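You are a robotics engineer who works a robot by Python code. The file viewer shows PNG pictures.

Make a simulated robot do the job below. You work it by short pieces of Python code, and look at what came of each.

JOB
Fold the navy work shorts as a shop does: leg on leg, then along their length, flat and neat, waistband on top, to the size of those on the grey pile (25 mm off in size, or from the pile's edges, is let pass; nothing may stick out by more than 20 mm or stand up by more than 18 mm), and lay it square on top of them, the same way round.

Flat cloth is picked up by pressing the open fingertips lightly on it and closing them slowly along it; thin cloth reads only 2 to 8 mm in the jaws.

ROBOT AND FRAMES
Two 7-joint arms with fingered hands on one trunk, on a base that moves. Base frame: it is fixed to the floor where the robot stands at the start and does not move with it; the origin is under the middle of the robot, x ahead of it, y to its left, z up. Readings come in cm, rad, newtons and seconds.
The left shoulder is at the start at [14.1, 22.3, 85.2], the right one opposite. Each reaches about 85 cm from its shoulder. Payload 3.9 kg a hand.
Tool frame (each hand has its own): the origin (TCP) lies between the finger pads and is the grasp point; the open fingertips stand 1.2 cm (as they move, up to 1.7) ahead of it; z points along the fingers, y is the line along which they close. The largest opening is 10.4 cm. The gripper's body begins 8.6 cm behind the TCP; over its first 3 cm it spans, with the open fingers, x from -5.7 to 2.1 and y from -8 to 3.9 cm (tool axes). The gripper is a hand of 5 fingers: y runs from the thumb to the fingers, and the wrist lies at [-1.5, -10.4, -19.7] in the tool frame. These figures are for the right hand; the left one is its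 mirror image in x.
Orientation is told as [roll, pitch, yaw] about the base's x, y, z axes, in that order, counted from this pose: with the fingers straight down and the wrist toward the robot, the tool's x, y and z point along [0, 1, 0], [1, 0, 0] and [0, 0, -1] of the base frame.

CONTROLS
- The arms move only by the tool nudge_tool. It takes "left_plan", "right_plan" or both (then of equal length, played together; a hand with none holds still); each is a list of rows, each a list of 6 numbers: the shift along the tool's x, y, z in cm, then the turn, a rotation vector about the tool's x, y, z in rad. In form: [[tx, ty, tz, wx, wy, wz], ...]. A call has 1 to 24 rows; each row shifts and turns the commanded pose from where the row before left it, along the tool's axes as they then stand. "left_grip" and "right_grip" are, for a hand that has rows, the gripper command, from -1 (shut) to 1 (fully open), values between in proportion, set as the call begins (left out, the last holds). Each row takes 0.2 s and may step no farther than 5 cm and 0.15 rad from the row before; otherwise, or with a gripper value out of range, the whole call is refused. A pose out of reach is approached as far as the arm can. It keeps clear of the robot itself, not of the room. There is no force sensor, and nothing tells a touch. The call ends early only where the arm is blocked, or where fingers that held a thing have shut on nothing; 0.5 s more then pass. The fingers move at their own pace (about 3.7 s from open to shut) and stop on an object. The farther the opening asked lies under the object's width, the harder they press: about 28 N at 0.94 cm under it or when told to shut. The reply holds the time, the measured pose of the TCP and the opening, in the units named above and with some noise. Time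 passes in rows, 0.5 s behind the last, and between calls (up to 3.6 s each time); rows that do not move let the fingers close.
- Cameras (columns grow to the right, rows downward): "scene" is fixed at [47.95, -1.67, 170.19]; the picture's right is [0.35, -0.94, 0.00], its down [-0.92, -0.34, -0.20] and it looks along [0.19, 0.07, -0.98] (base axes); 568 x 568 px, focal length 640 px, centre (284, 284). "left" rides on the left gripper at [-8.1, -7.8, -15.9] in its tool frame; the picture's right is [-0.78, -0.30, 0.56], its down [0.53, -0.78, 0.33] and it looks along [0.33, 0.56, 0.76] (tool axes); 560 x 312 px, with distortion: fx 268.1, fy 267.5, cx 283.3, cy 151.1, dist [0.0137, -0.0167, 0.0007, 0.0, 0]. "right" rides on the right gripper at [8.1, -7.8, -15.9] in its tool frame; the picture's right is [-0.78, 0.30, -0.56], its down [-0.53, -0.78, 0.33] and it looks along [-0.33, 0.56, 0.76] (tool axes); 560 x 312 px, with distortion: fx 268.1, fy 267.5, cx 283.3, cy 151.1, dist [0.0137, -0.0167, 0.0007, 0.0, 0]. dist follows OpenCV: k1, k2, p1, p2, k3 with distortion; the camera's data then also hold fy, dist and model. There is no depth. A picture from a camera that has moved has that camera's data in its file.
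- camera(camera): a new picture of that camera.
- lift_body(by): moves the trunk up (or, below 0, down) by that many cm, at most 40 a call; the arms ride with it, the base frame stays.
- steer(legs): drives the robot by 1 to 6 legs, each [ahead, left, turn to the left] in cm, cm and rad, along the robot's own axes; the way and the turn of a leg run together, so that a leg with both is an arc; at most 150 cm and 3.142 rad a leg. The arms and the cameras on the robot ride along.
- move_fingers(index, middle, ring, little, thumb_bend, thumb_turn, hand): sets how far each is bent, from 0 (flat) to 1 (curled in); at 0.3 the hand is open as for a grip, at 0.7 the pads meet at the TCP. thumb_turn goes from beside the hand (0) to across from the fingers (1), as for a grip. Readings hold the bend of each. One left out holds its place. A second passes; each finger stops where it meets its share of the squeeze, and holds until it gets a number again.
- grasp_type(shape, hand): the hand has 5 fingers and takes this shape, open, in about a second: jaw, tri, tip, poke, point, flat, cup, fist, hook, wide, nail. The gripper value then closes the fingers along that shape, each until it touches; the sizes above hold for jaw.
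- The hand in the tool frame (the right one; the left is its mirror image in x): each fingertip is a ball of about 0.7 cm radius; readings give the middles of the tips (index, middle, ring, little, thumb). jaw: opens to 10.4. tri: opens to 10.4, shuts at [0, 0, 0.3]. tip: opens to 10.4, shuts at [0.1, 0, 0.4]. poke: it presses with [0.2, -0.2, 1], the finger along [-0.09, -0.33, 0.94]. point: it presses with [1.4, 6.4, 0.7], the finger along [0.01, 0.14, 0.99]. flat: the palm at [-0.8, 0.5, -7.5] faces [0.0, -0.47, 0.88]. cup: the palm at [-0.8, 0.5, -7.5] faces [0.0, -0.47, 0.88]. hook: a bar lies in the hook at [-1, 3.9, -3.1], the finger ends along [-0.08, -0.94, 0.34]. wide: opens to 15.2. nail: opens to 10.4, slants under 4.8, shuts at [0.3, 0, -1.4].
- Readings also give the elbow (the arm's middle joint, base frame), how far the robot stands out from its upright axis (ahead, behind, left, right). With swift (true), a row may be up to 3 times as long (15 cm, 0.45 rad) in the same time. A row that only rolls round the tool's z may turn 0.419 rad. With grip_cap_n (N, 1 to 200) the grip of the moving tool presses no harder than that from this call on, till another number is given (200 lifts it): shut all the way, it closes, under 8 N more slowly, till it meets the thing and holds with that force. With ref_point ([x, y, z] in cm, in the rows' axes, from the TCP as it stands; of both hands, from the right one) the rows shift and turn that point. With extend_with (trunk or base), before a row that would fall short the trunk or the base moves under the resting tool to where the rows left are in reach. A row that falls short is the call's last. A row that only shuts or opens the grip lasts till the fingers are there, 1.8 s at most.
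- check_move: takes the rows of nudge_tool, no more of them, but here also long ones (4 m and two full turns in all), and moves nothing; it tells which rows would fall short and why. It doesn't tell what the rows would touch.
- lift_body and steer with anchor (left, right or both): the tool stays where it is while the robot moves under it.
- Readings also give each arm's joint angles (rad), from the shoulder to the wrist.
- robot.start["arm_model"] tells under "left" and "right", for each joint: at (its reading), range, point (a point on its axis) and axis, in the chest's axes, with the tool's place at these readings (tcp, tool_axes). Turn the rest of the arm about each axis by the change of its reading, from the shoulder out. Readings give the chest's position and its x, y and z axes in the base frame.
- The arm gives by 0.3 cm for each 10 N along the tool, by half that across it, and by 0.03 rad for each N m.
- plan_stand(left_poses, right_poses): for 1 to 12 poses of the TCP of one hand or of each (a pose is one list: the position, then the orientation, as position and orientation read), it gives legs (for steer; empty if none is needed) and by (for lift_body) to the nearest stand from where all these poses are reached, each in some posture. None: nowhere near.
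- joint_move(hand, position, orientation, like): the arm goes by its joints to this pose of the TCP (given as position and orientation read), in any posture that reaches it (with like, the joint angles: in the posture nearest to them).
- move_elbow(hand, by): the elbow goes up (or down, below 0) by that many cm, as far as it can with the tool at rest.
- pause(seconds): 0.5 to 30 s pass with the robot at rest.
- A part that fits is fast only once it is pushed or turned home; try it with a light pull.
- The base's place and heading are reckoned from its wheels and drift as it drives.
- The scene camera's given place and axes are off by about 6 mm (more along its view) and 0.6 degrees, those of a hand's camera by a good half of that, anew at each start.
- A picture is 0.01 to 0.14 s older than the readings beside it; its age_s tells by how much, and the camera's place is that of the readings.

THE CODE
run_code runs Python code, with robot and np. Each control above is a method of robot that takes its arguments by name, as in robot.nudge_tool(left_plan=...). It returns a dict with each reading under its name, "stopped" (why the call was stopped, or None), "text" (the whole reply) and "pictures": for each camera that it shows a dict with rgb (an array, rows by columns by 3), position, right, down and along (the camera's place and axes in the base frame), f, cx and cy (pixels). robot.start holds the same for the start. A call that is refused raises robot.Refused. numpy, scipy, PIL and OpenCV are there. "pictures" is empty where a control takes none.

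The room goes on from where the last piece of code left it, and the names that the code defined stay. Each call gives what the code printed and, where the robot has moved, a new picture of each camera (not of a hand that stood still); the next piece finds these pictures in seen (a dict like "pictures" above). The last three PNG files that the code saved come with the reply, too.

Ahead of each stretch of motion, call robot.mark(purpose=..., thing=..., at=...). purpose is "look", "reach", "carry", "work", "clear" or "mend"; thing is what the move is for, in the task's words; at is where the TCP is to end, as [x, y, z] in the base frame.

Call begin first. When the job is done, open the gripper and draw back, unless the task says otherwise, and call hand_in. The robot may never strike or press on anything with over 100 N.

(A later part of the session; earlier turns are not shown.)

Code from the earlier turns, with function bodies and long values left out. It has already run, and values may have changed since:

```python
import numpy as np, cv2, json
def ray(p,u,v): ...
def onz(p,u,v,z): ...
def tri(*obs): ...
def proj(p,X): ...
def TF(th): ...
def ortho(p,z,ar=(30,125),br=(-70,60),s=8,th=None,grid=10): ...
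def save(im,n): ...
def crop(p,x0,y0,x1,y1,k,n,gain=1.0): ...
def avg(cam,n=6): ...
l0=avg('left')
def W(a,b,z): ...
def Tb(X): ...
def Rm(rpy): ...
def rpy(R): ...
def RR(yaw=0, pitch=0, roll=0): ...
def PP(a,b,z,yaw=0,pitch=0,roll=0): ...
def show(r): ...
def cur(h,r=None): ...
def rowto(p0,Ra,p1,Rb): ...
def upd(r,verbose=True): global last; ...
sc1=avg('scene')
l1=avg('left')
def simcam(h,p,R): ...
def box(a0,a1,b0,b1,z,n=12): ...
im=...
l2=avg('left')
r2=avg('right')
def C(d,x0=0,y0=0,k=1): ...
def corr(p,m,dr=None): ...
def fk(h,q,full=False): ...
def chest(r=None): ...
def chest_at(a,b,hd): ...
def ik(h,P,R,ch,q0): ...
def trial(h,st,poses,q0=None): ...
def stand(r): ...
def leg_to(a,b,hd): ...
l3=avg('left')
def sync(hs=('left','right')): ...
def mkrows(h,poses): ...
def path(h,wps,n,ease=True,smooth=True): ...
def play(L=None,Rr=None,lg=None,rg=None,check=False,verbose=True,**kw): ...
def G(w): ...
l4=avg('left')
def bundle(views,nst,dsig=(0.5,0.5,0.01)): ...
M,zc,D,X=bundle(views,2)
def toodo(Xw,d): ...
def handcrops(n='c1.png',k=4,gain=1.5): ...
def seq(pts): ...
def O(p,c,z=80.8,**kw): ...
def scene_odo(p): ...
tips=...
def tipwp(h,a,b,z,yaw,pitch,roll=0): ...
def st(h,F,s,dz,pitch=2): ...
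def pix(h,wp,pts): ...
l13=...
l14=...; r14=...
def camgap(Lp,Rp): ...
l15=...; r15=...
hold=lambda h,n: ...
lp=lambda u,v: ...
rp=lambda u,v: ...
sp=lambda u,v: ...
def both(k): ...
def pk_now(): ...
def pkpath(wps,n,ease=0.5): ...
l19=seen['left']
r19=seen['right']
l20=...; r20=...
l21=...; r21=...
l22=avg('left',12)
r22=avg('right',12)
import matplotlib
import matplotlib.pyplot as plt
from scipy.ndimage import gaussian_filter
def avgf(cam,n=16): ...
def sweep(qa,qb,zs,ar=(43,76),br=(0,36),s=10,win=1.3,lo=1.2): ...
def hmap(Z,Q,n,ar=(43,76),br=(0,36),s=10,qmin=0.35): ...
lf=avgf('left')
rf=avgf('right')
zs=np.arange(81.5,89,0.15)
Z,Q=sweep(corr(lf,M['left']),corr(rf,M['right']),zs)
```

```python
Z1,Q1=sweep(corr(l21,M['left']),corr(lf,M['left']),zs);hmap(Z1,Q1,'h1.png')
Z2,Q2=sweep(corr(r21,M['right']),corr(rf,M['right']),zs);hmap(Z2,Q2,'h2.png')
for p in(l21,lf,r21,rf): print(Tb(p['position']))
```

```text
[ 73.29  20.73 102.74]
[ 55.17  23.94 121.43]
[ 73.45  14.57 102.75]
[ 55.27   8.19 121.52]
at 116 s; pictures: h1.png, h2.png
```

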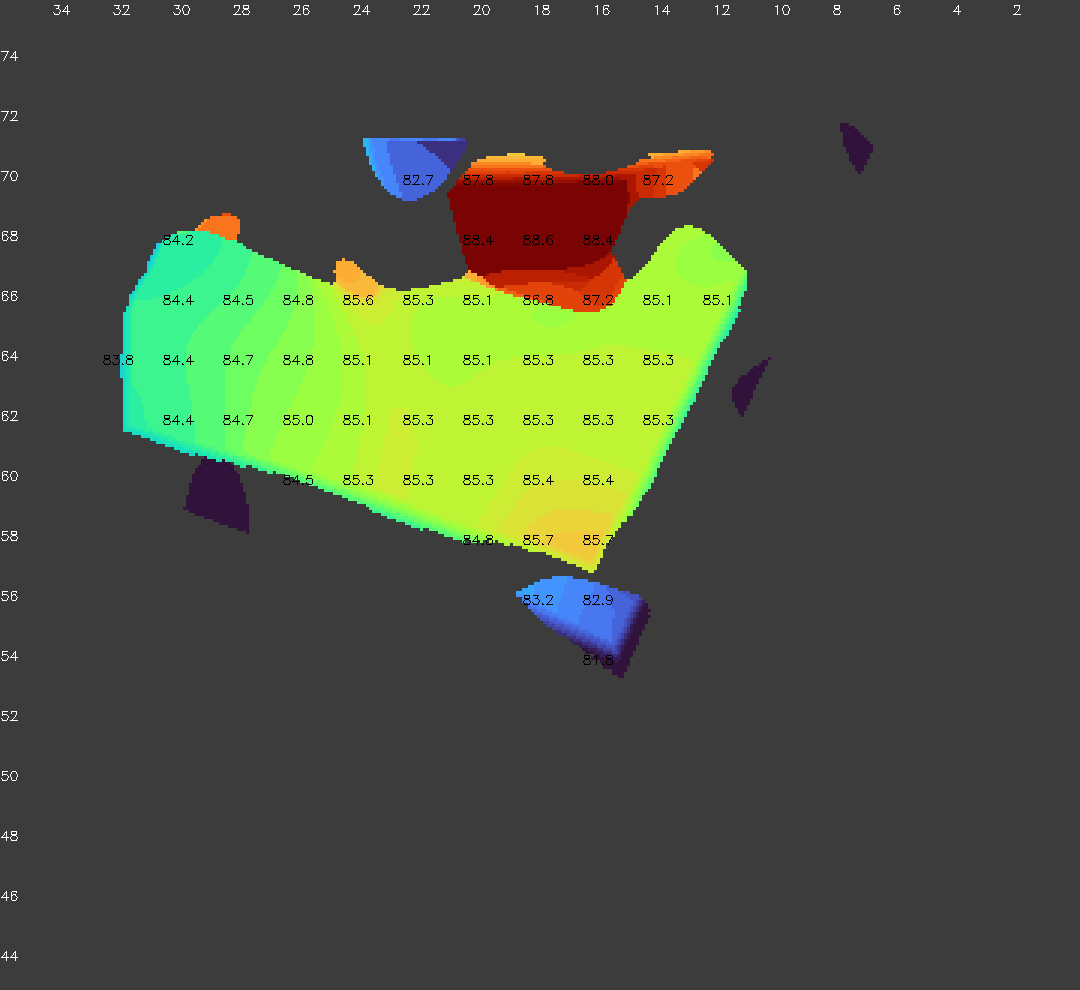

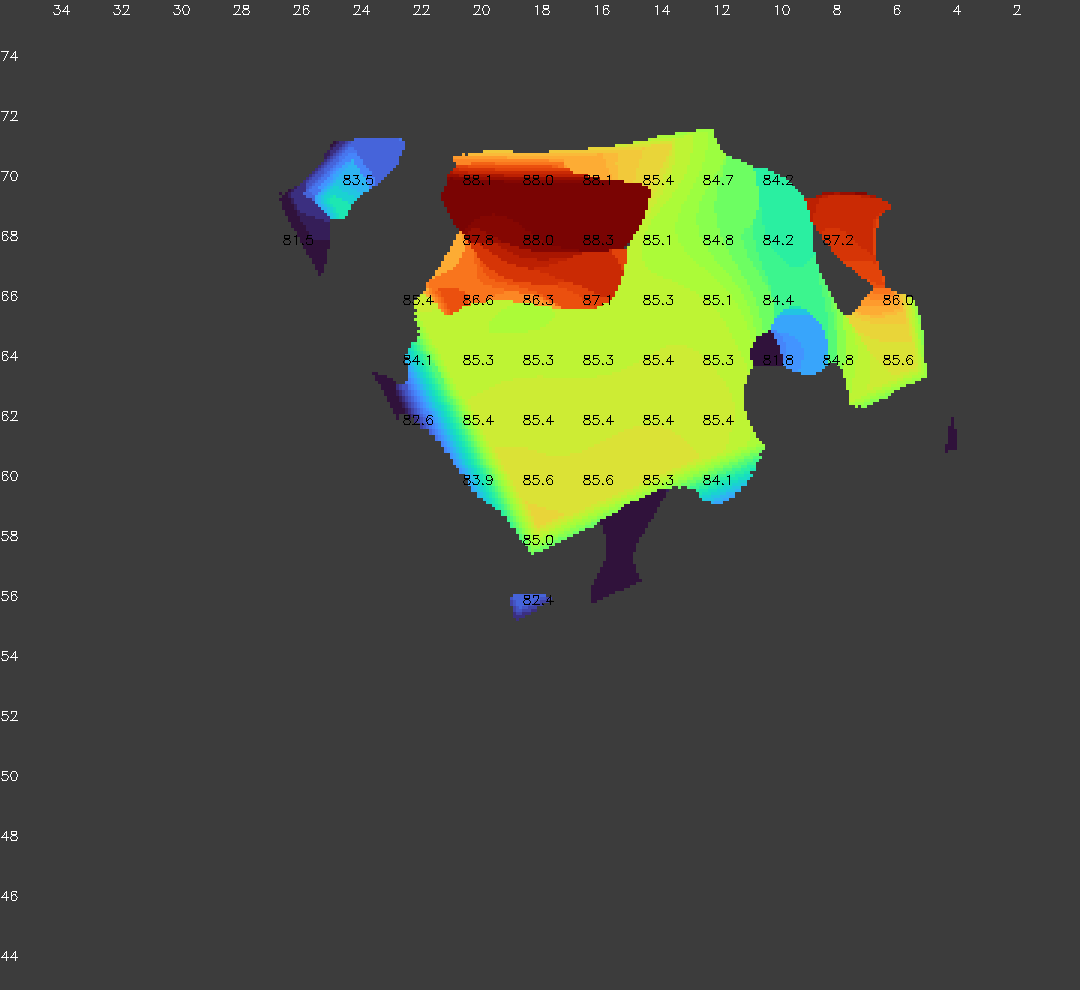

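```python
def ncc_patch(qa,qb,zs,ar,br,s=10):
    out=[]
    for z in zs:
        F=[]
        for q in(qa,qb):
            g=np.log(ortho(q,z,ar,br,s,grid=0).astype(np.float32).mean(2)+5);f=gaussian_filter(g,2)-gaussian_filter(g,14);F.append(f[8:-8,8:-8])
        out.append((F[0]*F[1]).sum()/np.sqrt((F[0]**2).sum()*(F[1]**2).sum()))
    out=np.array(out);return round(zs[out.argmax()],2),round(out.max(),2)
z2=np.arange(79,87,0.1)
print('l19/r19',ncc_patch(corr(l19,M['left']),corr(r19,M['right']),z2,(60,70),(8,26)))
print('l2/r2',ncc_patch(corr(l2,M['left']),corr(r2,M['right']),z2,(54,70),(7,22)))
print('l1/scene',ncc_patch(corr(l1,M['left']),corr(sc1,M['scene']),z2,(60,70),(6,13)))
print('l2/scene',ncc_patch(corr(l2,M['left'],D[1]),corr(sc1,M['scene']),z2,(54,70),(6,17)))
print('l0/l1',ncc_patch(corr(l0,M['left']),corr(l1,M['left']),z2,(62,70),(13,20)))
print('l19/l20',ncc_patch(corr(l19,M['left']),corr(l20,M['left']),z2,(68.7,72.6),(12,26)))
print('r19/r20',ncc_patch(corr(r19,M['right']),corr(r20,M['right']),z2,(68.9,72.6),(10,23)))
# half-folded shorts on the table, for the thickness of four layers
print('4 layers l13/l14',ncc_patch(corr(l13,M['left']),corr(l14,M['left']),z2,(84,96),(-28,-14)))
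print('4 layers l14/l15',ncc_patch(corr(l14,M['left']),corr(l15,M['left']),z2,(86,97),(-33,-26)))
print('4 layers r14/r15',ncc_patch(corr(r14,M['right']),corr(r15,M['right']),z2,(85,95),(-47,-33)))
print('2 layers l3/l4',ncc_patch(corr(l3,M['left']),corr(l4,M['left']),z2,(68,80),(-25,-12)))
```

```text
l19/r19 (np.float64(84.3), np.float32(0.91))
l2/r2 (np.float64(82.5), np.float32(0.46))
l1/scene (np.float64(81.7), np.float32(0.96))
l2/scene (np.float64(82.9), np.float32(0.93))
l0/l1 (np.float64(79.0), np.float32(-0.02))
l19/l20 (np.float64(82.6), np.float32(0.39))
r19/r20 (np.float64(79.2), np.float32(0.36))
4 layers l13/l14 (np.float64(82.3), np.float32(0.84))
4 layers l14/l15 (np.float64(81.2), np.float32(0.54))
4 layers r14/r15 (np.float64(81.9), np.float32(0.35))
2 layers l3/l4 (np.float64(83.0), np.float32(0.08))
at 116 s; pictures: none, as the robot has not moved
```

```python
robot.mark(purpose='reach',thing='folded navy work shorts: pat flat',at=[float(x) for x in W(*tipwp('right',52,-2,92,75,-8)[:3])])
for h in('left','right'): r=upd(robot.grasp_type(shape='flat',hand=h),False)
Lp=path('left',[tipwp('left',48.5,25,93,-75,-8)],13);Rp=path('right',[tipwp('right',52,-2,92,75,-8)],13)
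print(camgap(Lp,Rp),Tb(Lp[-1][0]),Tb(Rp[-1][0]))
t=play(Lp,Rp,check=True)
if 'every row is in reach' in t:
    r=play(Lp,Rp)
    l23=avgf('left');r23=avgf('right');sc23=avgf('scene')
    crop(l23,260,0,560,312,3.5,'c1.png',1.7);crop(r23,0,0,300,312,3.5,'c2.png',1.3);crop(sc23,0,170,170,460,4,'c3.png',1.5)
```

```text
[16.8 18.4 20.6 23.5 27.3 31.6 36.5 41.7 46.7 51.4 55.4 58.8 61.3] [44.77 34.58 89.68] [ 48.27 -11.58  88.68]
max step [(np.float64(1.94), np.float64(0.137)), (np.float64(2.13), np.float64(0.137))]
right hand would fall short: row 8, 9, 10, 11, 12, 13 (row 8: joint 7 at its end (1 is at the shoulder); short by 2.1 cm and 0.14 rad; another posture of the arm reaches the last pose; with extend_with the robot looks for a place from which the rows are in reach)
left fingertips at the last pose, as now bent (base frame): [[31.6, 42.0, 93.4], [33.9, 42.6, 93.1], [35.2, 44.7, 93.3], [35.4, 47.9, 94.3], [26.5, 43.4, 95.1]]
right fingertips at the last pose, as now bent (base frame): [[46.3, 17.8, 91.8], [48.3, 19.0, 91.4], [50.6, 18.7, 92.1], [53.1, 16.5, 92.6], [43.6, 13.1, 94.0]]
at 118 s; pictures: scene, right, left
```

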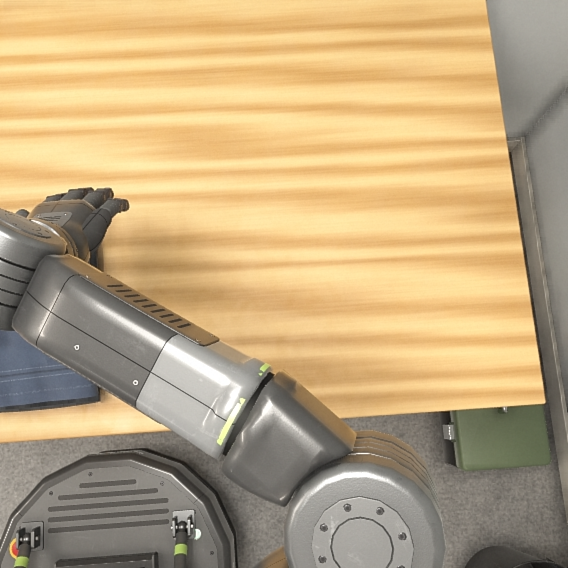

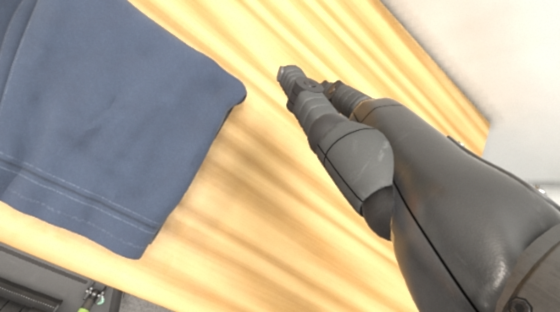

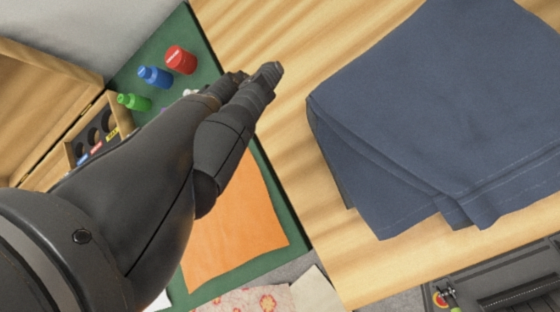

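```python
Lp=path('left',[tipwp('left',48.5,25,93,-75,-8)],13);Rp=path('right',[tipwp('right',54,-3,92,28,-12)],13)
t=play(Lp,Rp,check=True)
if 'every row is in reach' in t:
    robot.mark(purpose='reach',thing='folded navy work shorts: pat flat',at=[float(x) for x in Rp[-1][0]])
    r=play(Lp,Rp)
    l23=avgf('left');r23=avgf('right');sc23=avgf('scene')
    crop(l23,260,0,560,312,3.5,'c1.png',1.7);crop(r23,0,0,300,312,3.5,'c2.png',1.3);crop(sc23,0,170,170,460,4,'c3.png',1.5)
```

```text
max step [(np.float64(1.94), np.float64(0.137)), (np.float64(2.16), np.float64(0.071))]
every row is in reach
left fingertips at the last pose, as now bent (base frame): [[31.6, 42.0, 93.4], [33.9, 42.6, 93.1], [35.2, 44.7, 93.3], [35.4, 47.9, 94.3], [26.5, 43.4, 95.1]]
right fingertips at the last pose, as now bent (base frame): [[47.9, 19.7, 91.7], [50.2, 19.0, 91.3], [51.5, 17.2, 92.0], [51.5, 13.8, 92.4], [42.6, 18.4, 93.6]]
left abz [44.81 34.57 89.61] roll/pitch/yaw [  0.29  -8.02 -74.86] w 9.59 q [1.656, 1.199, -2.016, 2.201, 1.73, -0.504, -0.531] elbow [ 26.76  71.18 117.9 ]
right abz [44.71 -6.68 87.95] roll/pitch/yaw [ -0.23 -11.97  28.05] w 0.0 q [1.585, 1.546, -2.122, 2.398, -2.745, 0.506, -2.18] elbow [ 14.63 -35.82 117.  ]
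t 122.1 base [10.98 19.21] -0.7 chest [  8.65  19.18 118.17] [0.0313, 0.0134, 0.9994] travel [-29.7, 9.4] out [45.0, 37.0, 59.0, 62.0] stopped None
left meas-cmd [ 0.03 -0.   -0.07] rot [ 0.05 -0.28  0.18] w 9.59 bend [0.0, 0.0, 0.0, 0.0, 0.7, 0.0] tips [[-1.19, 9.55, -2.54], [1.01, 10.56, -2.06], [3.27, 9.78, -2.42], [5.43, 7.58, -3.74], [-3.89, 5.56, -4.68]]
right meas-cmd [ 0.03  0.01 -0.02] rot [-0.21 -0.08 -0.  ] w 0.0 bend [0.0, 0.0, 0.01, 0.01, 0.7, 0.0] tips [[1.14, 9.66, -2.34], [-1.07, 10.58, -1.98], [-3.2, 9.73, -2.44], [-5.51, 7.48, -3.75], [4.0, 5.68, -4.68]]
at 122 s; pictures: scene, right, left, c1.png, c2.png, c3.png
```

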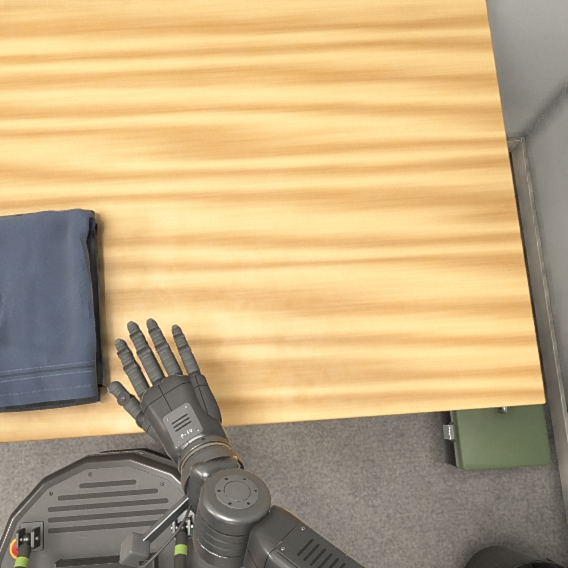

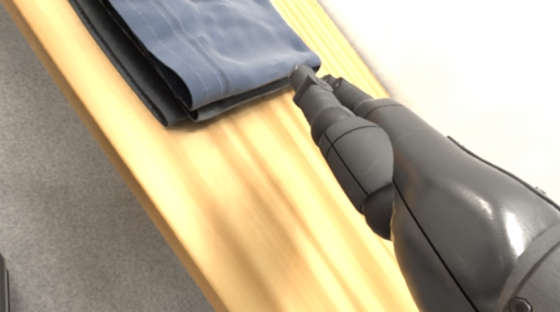

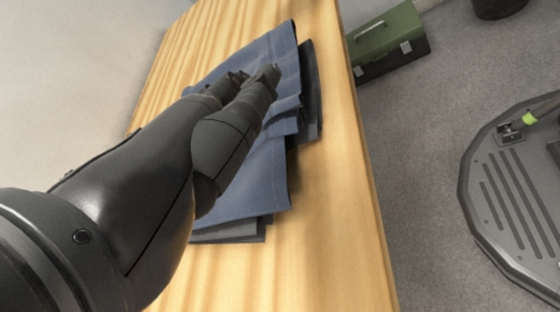

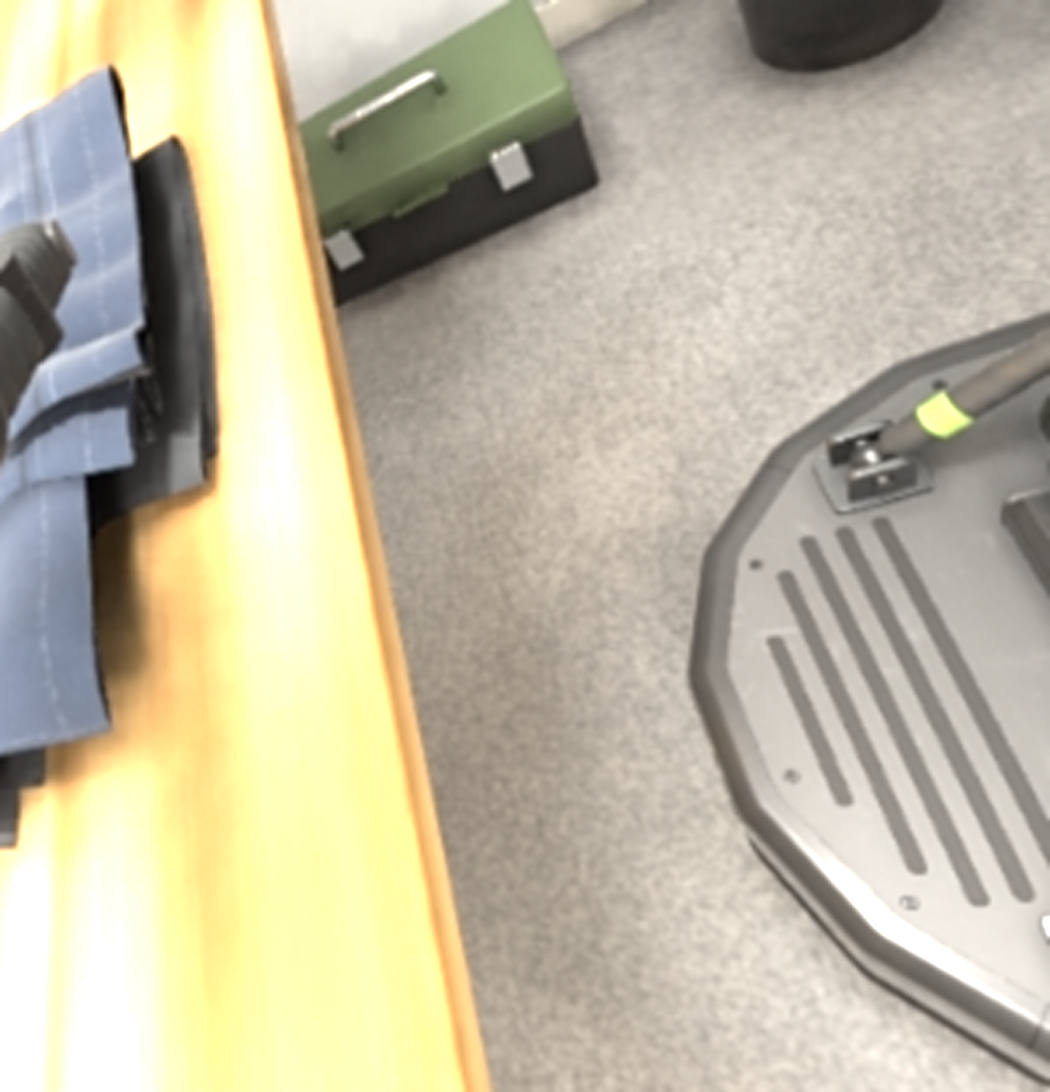

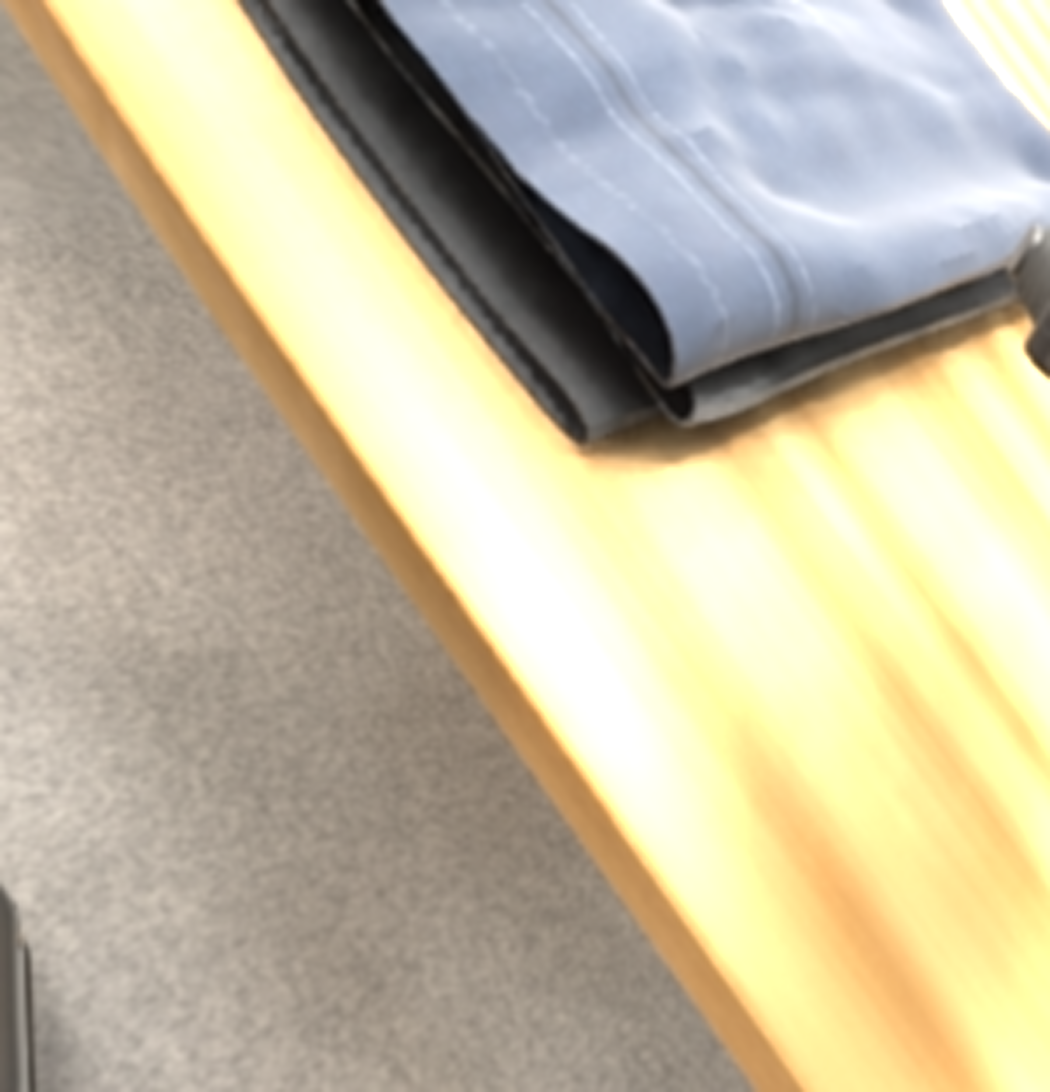

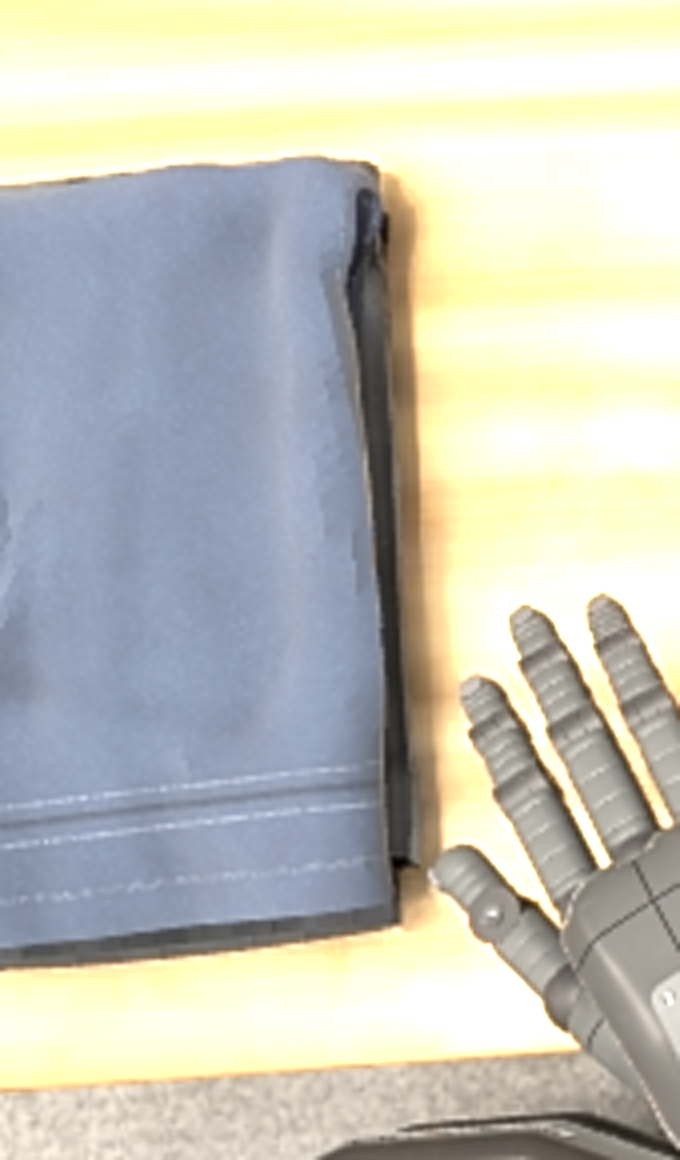

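```python
qa=corr(lf,M['left']);qb=corr(l23,M['left'])
A=lambda u,v:(295+u/4.5,v/4.5);B=lambda u,v:(260+u/3.5,v/3.5)
for n,a,b in [('top waist corner',(835,1031),(150,373)),('lower waist corner',(697,1012),(134,463)),('hem corner',(382,1078),(109,728)),('pile waist corner',(714,1035),(208,483)),('pile hem low',(235,940),(17,846)),('crease',(925,972),(142,320))]:
    Xx,e=tri((qa,*A(*a)),(qb,*B(*b)));print(n,Tb(Xx),np.round(e,2))
qc=corr(r23,M['right']);qd=corr(rf,M['right']);qs=corr(sc23,M['scene'])
# loop profile at the waistband edge (plane a = 46.7)
def ona(q,u,v,a):
    o,d=ray(q,u,v);o=Tb(o);d=Tb(d);return o+d*(a-o[0])/d[0]
for uv in [(385,0),(440,70),(520,178),(590,235),(635,280),(665,330),(668,385),(690,405),(685,425)]:
    print(uv,ona(qc,uv[0]/3.5,uv[1]/3.5,46.7))
best=None
for da in (0,0.3,0.6):
  for db in (-0.4,0,0.4):
    q=dict(qs);q['position']=qs['position']+W(da,db,0);z,c=ncc_patch(q,qd,zs,(50,62),(11,18));print(da,db,z,c)
```

```text
top waist corner [45.74 21.33 84.01] [0.15 0.15]
lower waist corner [47.24 23.8  82.91] [0.13 0.13]
hem corner [49.07 32.48 82.11] [0.19 0.19]
pile waist corner [45.95 23.74 80.23] [0.07 0.07]
pile hem low [54.62 34.78 79.83] [0.06 0.06]
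crease [46.04 18.76 83.94] [0.04 0.04]
(385, 0) [46.7  16.52 83.52]
(440, 70) [46.7  14.1  83.62]
(520, 178) [46.7  10.6  83.61]
(590, 235) [46.7   8.06 84.42]
(635, 280) [46.7   6.39 84.75]
(665, 330) [46.7   5.01 84.54]
(668, 385) [46.7   4.13 83.42]
(690, 405) [46.7   3.34 83.63]
(685, 425) [46.7   3.13 83.02]
code60:7: RuntimeWarning: invalid value encountered in log
  g=np.log(ortho(q,z,ar,br,s,grid=0).astype(np.float32).mean(2)+5);f=gaussian_filter(g,2)-gaussian_filter(g,14);F.append(f[8:-8,8:-8])
0 -0.4 81.5 nan
0 0 81.5 nan
0 0.4 82.4 nan
0.3 -0.4 81.5 nan
0.3 0 81.5 nan
0.3 0.4 82.4 nan
0.6 -0.4 81.5 nan
0.6 0 81.5 nan
0.6 0.4 82.4 nan
at 122 s; pictures: none, as the robot has not moved
```

```python
def ncc_patch(qa,qb,zs,ar,br,s=10):
    out=[]
    for z in zs:
        F=[]
        for q in(qa,qb):
            g=np.log(np.maximum(ortho(q,z,ar,br,s,grid=0).astype(np.float32).mean(2),0)+5);f=gaussian_filter(g,1.5)-gaussian_filter(g,10);F.append(f[8:-8,8:-8])
        out.append((F[0]*F[1]).sum()/np.sqrt((F[0]**2).sum()*(F[1]**2).sum()))
    out=np.array(out);return round(float(zs[out.argmax()]),2),round(float(out.max()),2)
res=[]
for da in np.arange(-0.3,0.8,0.15):
  for db in np.arange(-0.6,0.61,0.2):
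    q=dict(qs);q['position']=qs['position']+W(da,db,0);z,c=ncc_patch(q,qd,np.arange(84,86.6,0.15),(48,66),(9,16));res.append((c,da,db,z))
res.sort(reverse=True);print(np.array(res[:8]))
_,da,db,_=res[0];qs2=dict(qs);qs2['position']=qs['position']+W(da,db,0)
Z,Q=sweep(qs2,qd,zs,win=1.0,lo=0.7);hmap(Z,Q,'h1.png',qmin=0.3)
Z,Q=sweep(qs2,qc,zs,win=1.0,lo=0.7);hmap(Z,Q,'h2.png',qmin=0.3)
crop(r23,150,0,340,140,6,'c1.png',1.2)
```

```text
[[ 0.96 -0.15  0.4  85.65]
 [ 0.96 -0.3   0.2  85.05]
 [ 0.95  0.    0.6  86.4 ]
 [ 0.95 -0.15  0.2  85.5 ]
 [ 0.94  0.    0.4  86.25]
 [ 0.94 -0.3   0.   84.9 ]
 [ 0.92 -0.3   0.4  85.2 ]
 [ 0.91 -0.15  0.6  85.8 ]]
at 122 s; pictures: h1.png, h2.png, c1.png
```

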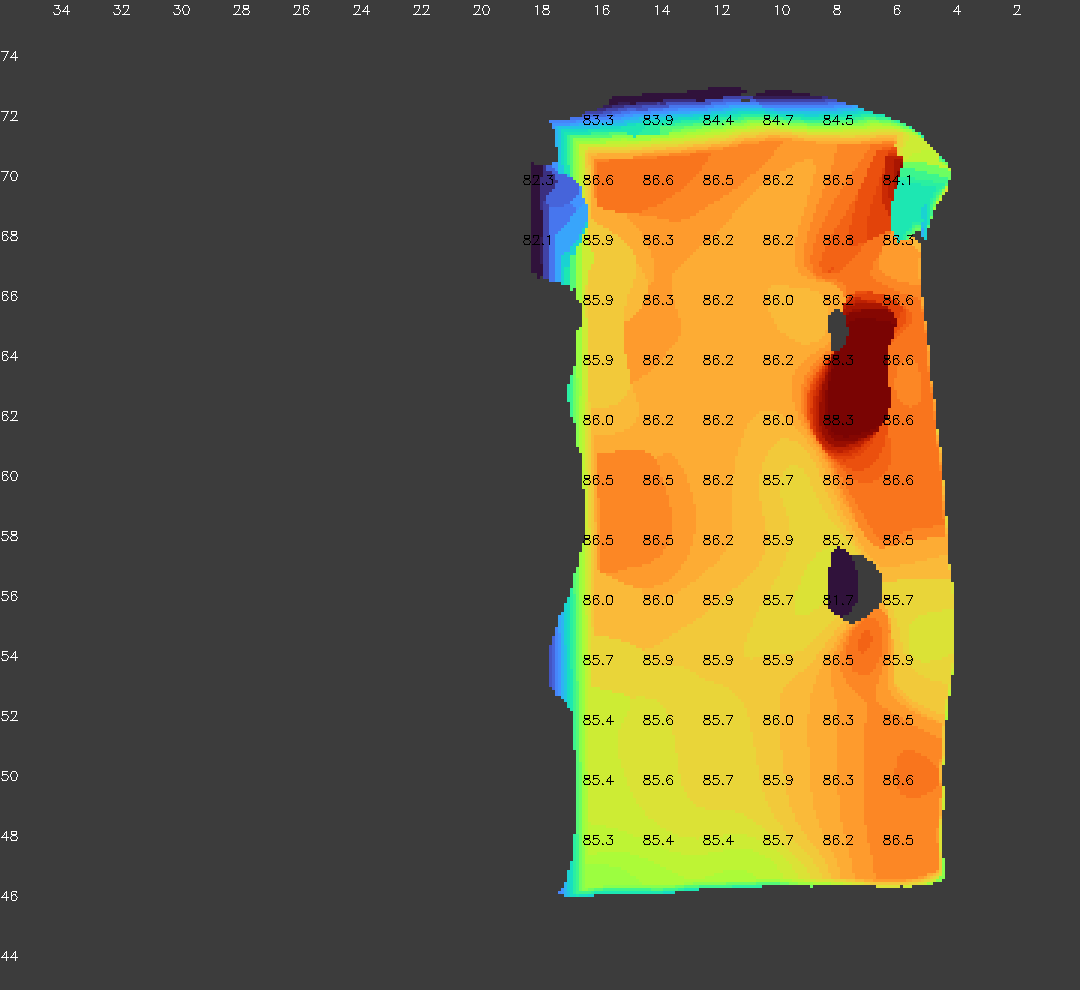

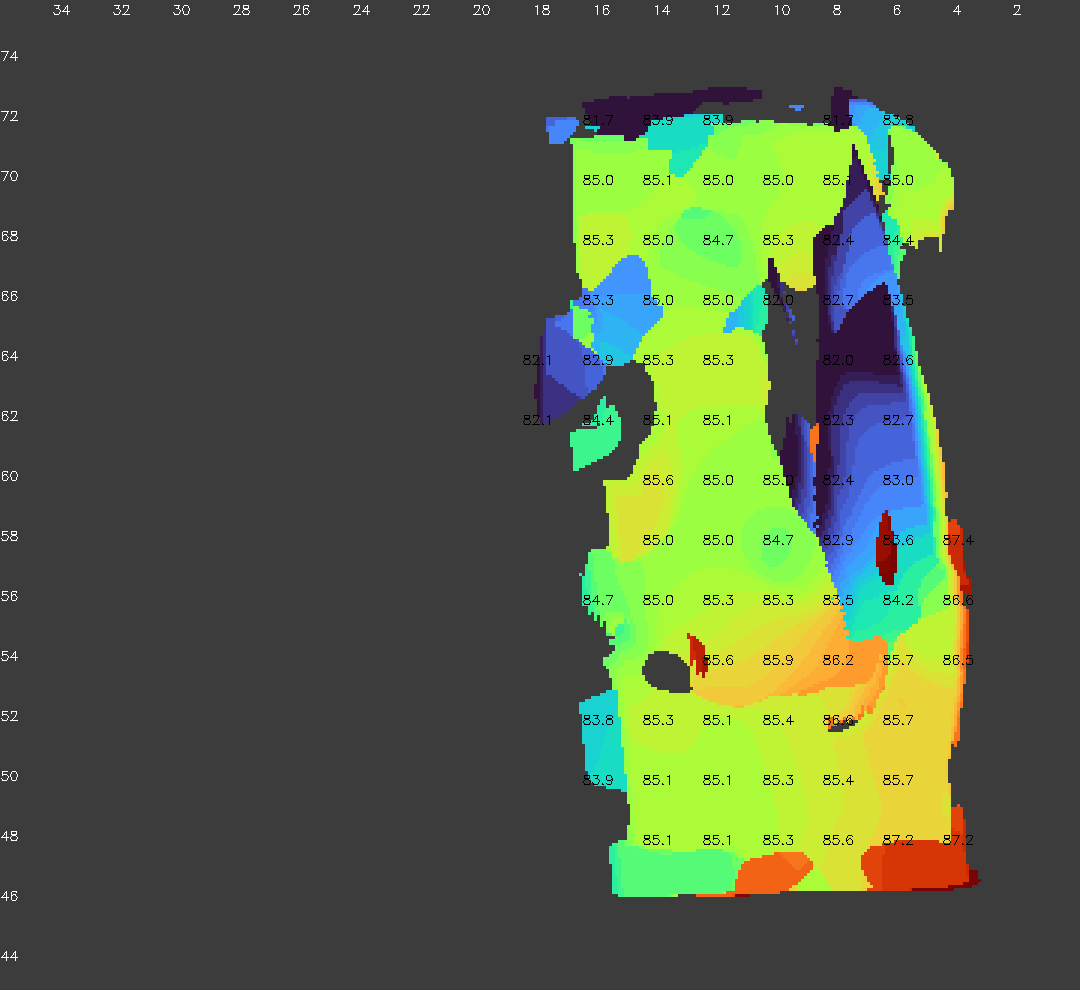

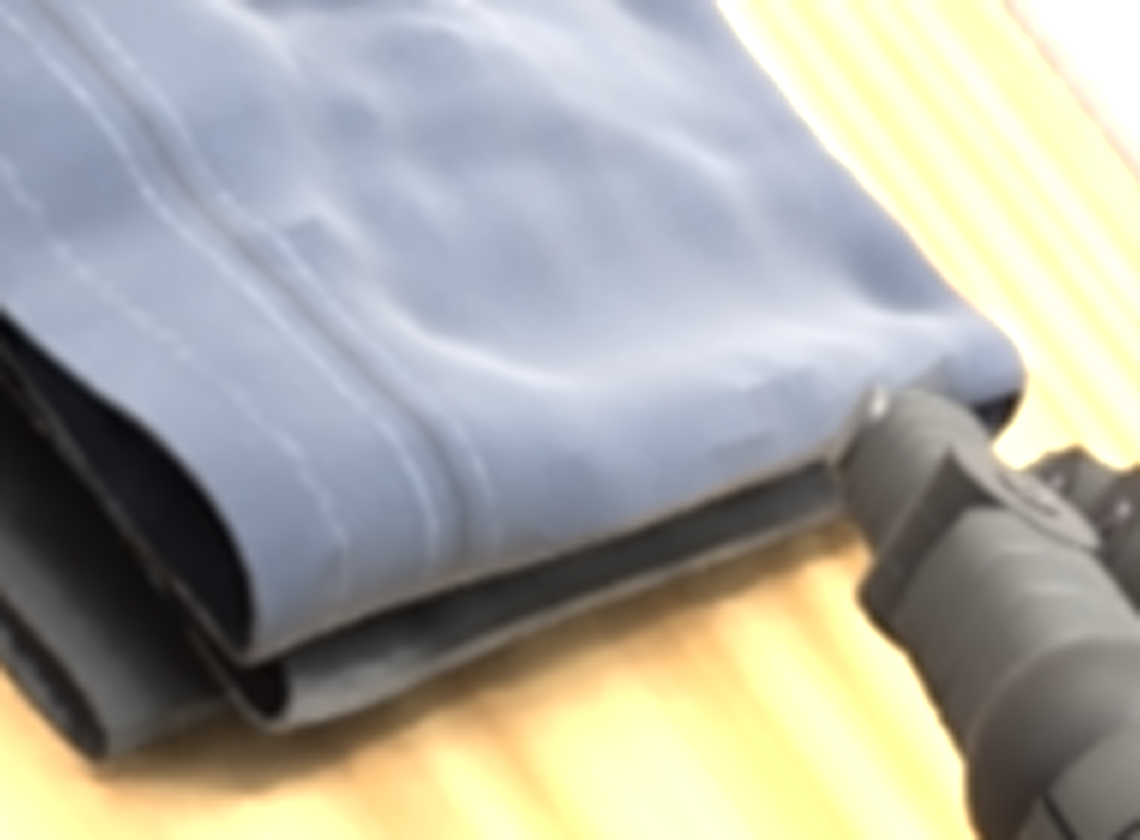

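```python
MT={'left':np.array([1.05,10.56,-2.0]),'right':np.array([-1.07,10.58,-1.98])}
robot.mark(purpose='work',thing='folded navy work shorts: waistband corner',at=[float(x) for x in W(*tipwp('left',48.2,19.8,83.5,-75,-8)[:3])])
Lp=path('left',[tipwp('left',48.2,19.6,87,-75,-8),tipwp('left',48.2,19.8,83.7,-75,-8)],8)
t=play(Lp,None,check=True)
if 'every row is in reach' in t:
    r=play(Lp,None);print(tips('left'))
    l24=avgf('left',6);crop(l24,220,0,360,200,6,'c1.png',1.8)
```

```text
max step [(np.float64(1.82), np.float64(0.0))]
every row is in reach
left fingertips at the last pose, as now bent (base frame): [[33.5, 37.2, 84.0], [35.9, 37.7, 83.6], [37.1, 39.8, 83.9], [37.3, 43.0, 84.9], [28.6, 38.7, 85.6]]
left abz [44.56 29.3  80.21] roll/pitch/yaw [  0.4   -8.19 -74.97] w 9.59 q [1.422, 0.949, -2.07, 2.07, 1.192, -0.284, -0.094] elbow [ 33.08  66.93 113.5 ]
right abz [44.69 -6.7  87.95] roll/pitch/yaw [ -0.11 -11.97  28.05] w 0.0 q [1.583, 1.546, -2.124, 2.398, -2.747, 0.506, -2.176] elbow [ 14.63 -35.82 117.  ]
t 124.2 base [10.98 19.21] -0.7 chest [  8.64  19.15 118.21] [0.0312, 0.013, 0.9994] travel [-29.7, 9.4] out [45.0, 37.0, 55.0, 62.0] stopped None
left meas-cmd [ 0.01 -0.06 -0.04] rot [-0.08 -0.43  0.09] w 9.59 bend [0.0, 0.0, 0.0, 0.0, 0.7, 0.0] tips [[-1.19, 9.55, -2.54], [1.0, 10.7, -2.11], [3.27, 9.88, -2.54], [5.43, 7.58, -3.74], [-3.89, 5.56, -4.68]]
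[[45.75 20.21 84.08]
 [48.18 19.62 83.83]
 [50.14 21.06 84.15]
 [51.58 23.98 85.03]
 [42.03 23.61 85.61]]
at 124 s; pictures: scene, left, c1.png
```

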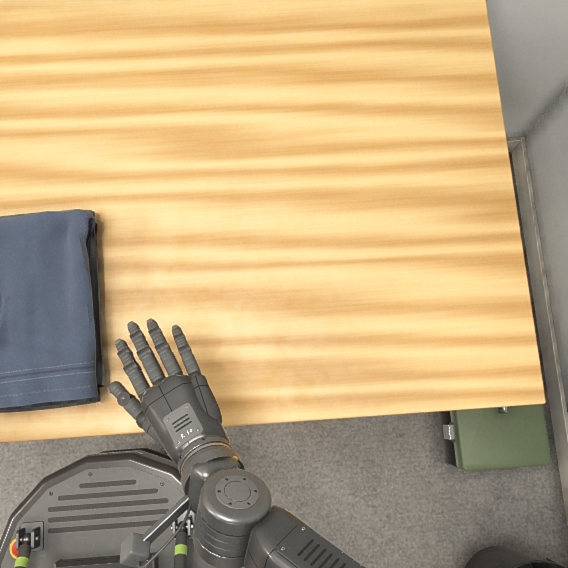

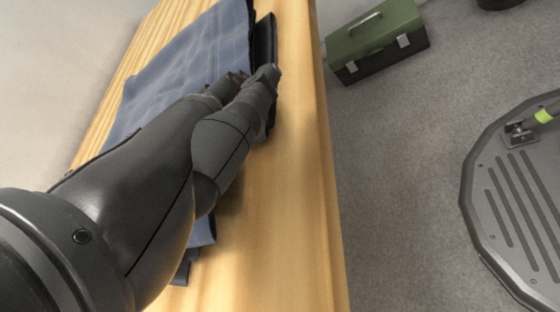

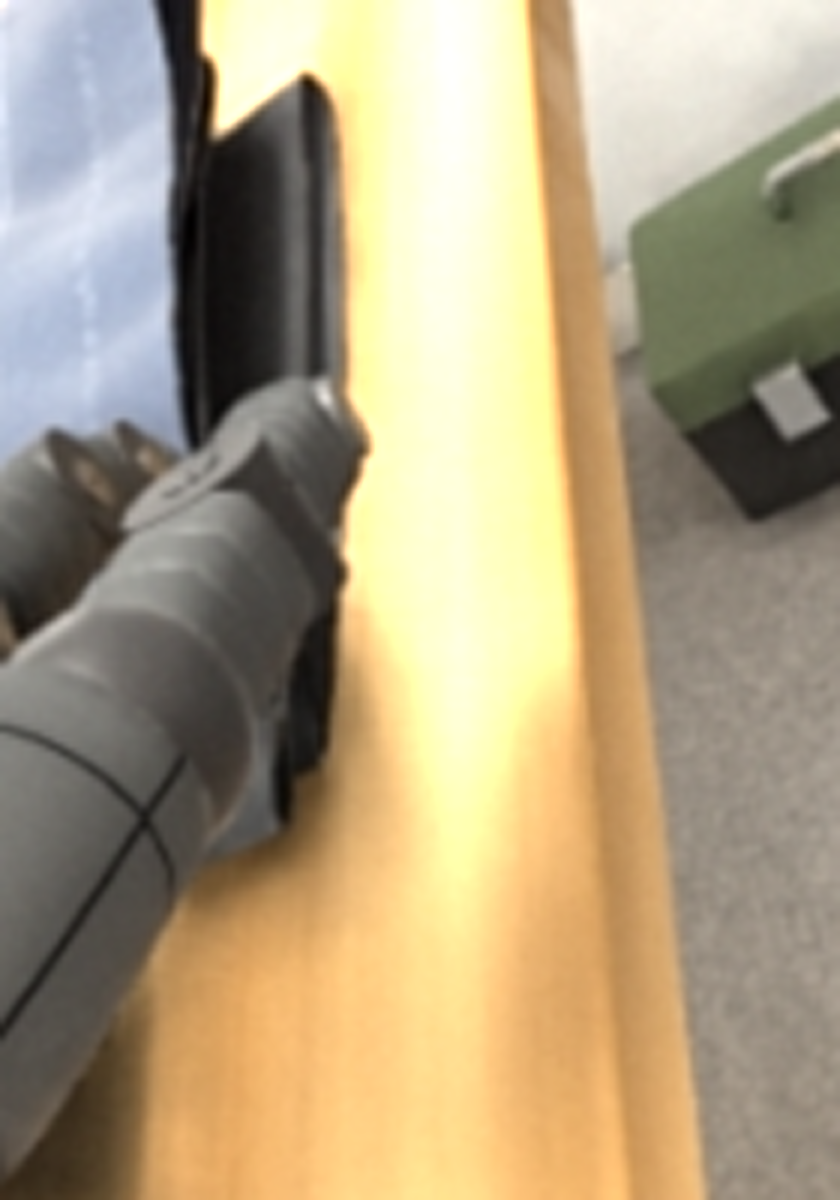

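```python
sc24=avgf('scene',8)
Lp=path('left',[tipwp('left',48.9,21.8,83.6,-75,-8)],6)
robot.mark(purpose='work',thing='folded navy work shorts: waistband corner',at=[float(x) for x in Lp[-1][0]])
r=play(Lp,None);print(tips('left'))
sc25=avgf('scene',8);l25=avgf('left',6)
a=cv2.resize(sc24['rgb'][190:430,0:120],None,fx=4.5,fy=4.5,interpolation=cv2.INTER_CUBIC);b=cv2.resize(sc25['rgb'][190:430,0:120],None,fx=4.5,fy=4.5,interpolation=cv2.INTER_CUBIC)
save(np.clip(np.hstack([a,b])*1.7,0,255).astype(np.uint8),'c1.png')
g=lambda p:np.clip(p['rgb'].mean(2)*2.2,0,255).astype(np.uint8)
fl=cv2.calcOpticalFlowFarneback(g(sc24),g(sc25),None,0.5,3,25,5,7,1.5,0)
for y in (240,280,320,350,375,392): print(y,[(fl[y,x]*0.135).round(1).tolist() for x in (15,45,80)])
```

```text
left abz [45.24 31.34 80.13] roll/pitch/yaw [  0.29  -8.08 -74.97] w 9.59 q [1.47, 0.983, -2.122, 2.042, 1.433, -0.255, -0.344] elbow [ 32.38  67.57 114.5 ]
right abz [44.69 -6.69 87.95] roll/pitch/yaw [ -0.11 -12.09  28.05] w 0.0 q [1.583, 1.546, -2.124, 2.398, -2.749, 0.504, -2.175] elbow [ 14.63 -35.82 117.  ]
t 126.0 base [10.98 19.21] -0.7 chest [  8.65  19.15 118.23] [0.0311, 0.013, 0.9994] travel [-29.7, 9.4] out [45.0, 37.0, 56.0, 62.0] stopped None
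left meas-cmd [-0.01 -0.02 -0.02] rot [-0.   -0.29  0.07] w 9.59 bend [0.0, 0.0, 0.01, 0.0, 0.7, 0.0] tips [[-1.19, 9.55, -2.54], [1.13, 10.68, -2.21], [3.26, 9.71, -2.41], [5.43, 7.58, -3.74], [-3.89, 5.56, -4.68]]
[[46.44 22.24 83.98]
 [48.98 21.72 83.82]
 [50.78 23.23 83.9 ]
 [52.28 26.01 84.92]
 [42.72 25.64 85.53]]
240 [[0.0, -0.0], [0.0, -0.0], [0.0, 0.0]]
280 [[-0.0, -0.0], [-0.0, -0.0], [-0.0, 0.20000000298023224]]
320 [[-0.0, -0.10000000149011612], [-0.0, -0.0], [-0.10000000149011612, 0.10000000149011612]]
350 [[-0.0, -0.0], [-0.10000000149011612, 0.0], [-0.10000000149011612, 0.10000000149011612]]
375 [[-0.10000000149011612, -0.0], [-0.20000000298023224, 0.0], [-0.10000000149011612, 0.10000000149011612]]
392 [[-0.20000000298023224, -0.0], [-0.10000000149011612, 0.0], [-0.0, 0.0]]
at 126 s; pictures: scene, left, c1.png
```

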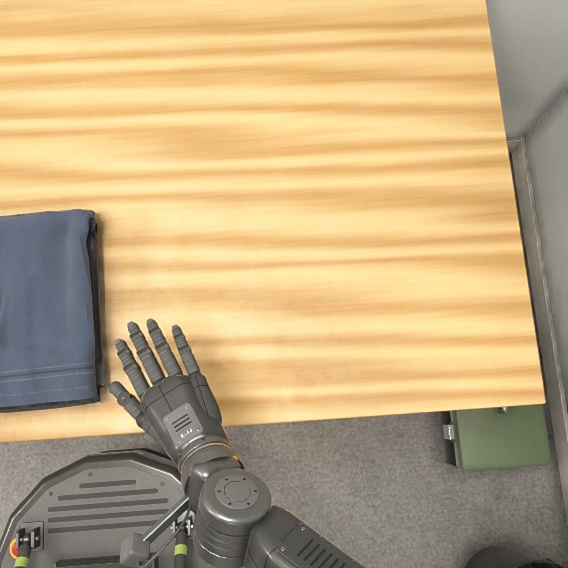

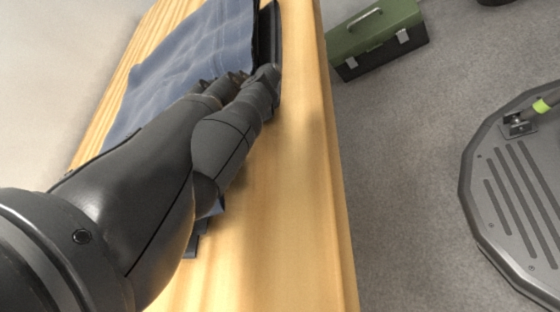

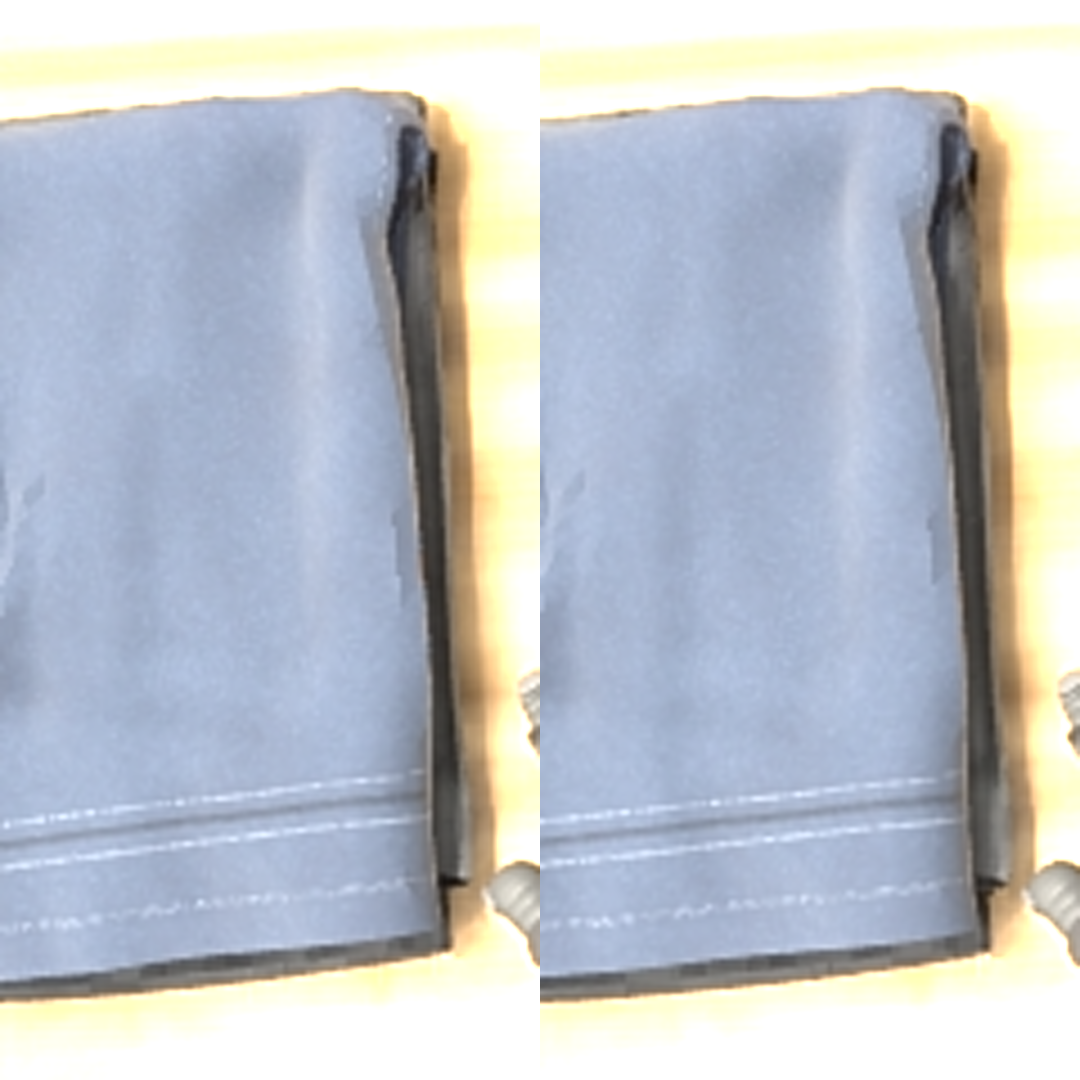

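```python
Lp=path('left',[tipwp('left',50.5,24,92,-75,-8)],5)
robot.mark(purpose='look',thing='folded navy work shorts: waistband corner',at=[float(x) for x in Lp[-1][0]])
r=play(Lp,None)
l26=avgf('left',10)
a=cv2.resize(l23['rgb'][10:230,230:340],None,fx=5,fy=5,interpolation=cv2.INTER_CUBIC);b=cv2.resize(l26['rgb'][10:230,240:350],None,fx=5,fy=5,interpolation=cv2.INTER_CUBIC)
save(np.clip(np.hstack([a,b])*1.7,0,255).astype(np.uint8),'c1.png')
def OO(p,c,z,**k): return np.clip(O(p,c,z,**k)*1.6,0,255).astype(np.uint8)
kk=dict(ar=(42,56),br=(12,36),s=40,grid=2)
save(np.vstack([OO(l23,'left',83.3,**kk),OO(l26,'left',83.3,**kk)]),'c2.png')
```

```text
left abz [46.87 33.54 88.54] roll/pitch/yaw [  0.29  -8.02 -74.97] w 9.59 q [1.627, 1.119, -2.007, 2.121, 1.752, -0.476, -0.548] elbow [ 29.1   70.02 117.7 ]
right abz [44.68 -6.66 87.95] roll/pitch/yaw [ -0.11 -11.97  28.05] w 0.0 q [1.583, 1.545, -2.124, 2.398, -2.749, 0.504, -2.175] elbow [ 14.63 -35.82 117.  ]
t 127.7 base [10.98 19.21] -0.7 chest [  8.63  19.18 118.23] [0.0309, 0.0132, 0.9994] travel [-29.7, 9.4] out [45.0, 37.0, 58.0, 62.0] stopped None
left meas-cmd [ 0.02 -0.02 -0.01] rot [ 0.05 -0.28  0.07] w 9.59 bend [0.0, 0.0, 0.0, 0.0, 0.7, 0.0] tips [[-1.19, 9.55, -2.54], [1.12, 10.63, -2.07], [3.36, 9.74, -2.33], [5.43, 7.58, -3.74], [-3.89, 5.56, -4.68]]
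at 128 s; pictures: scene, left, c1.png, c2.png
```

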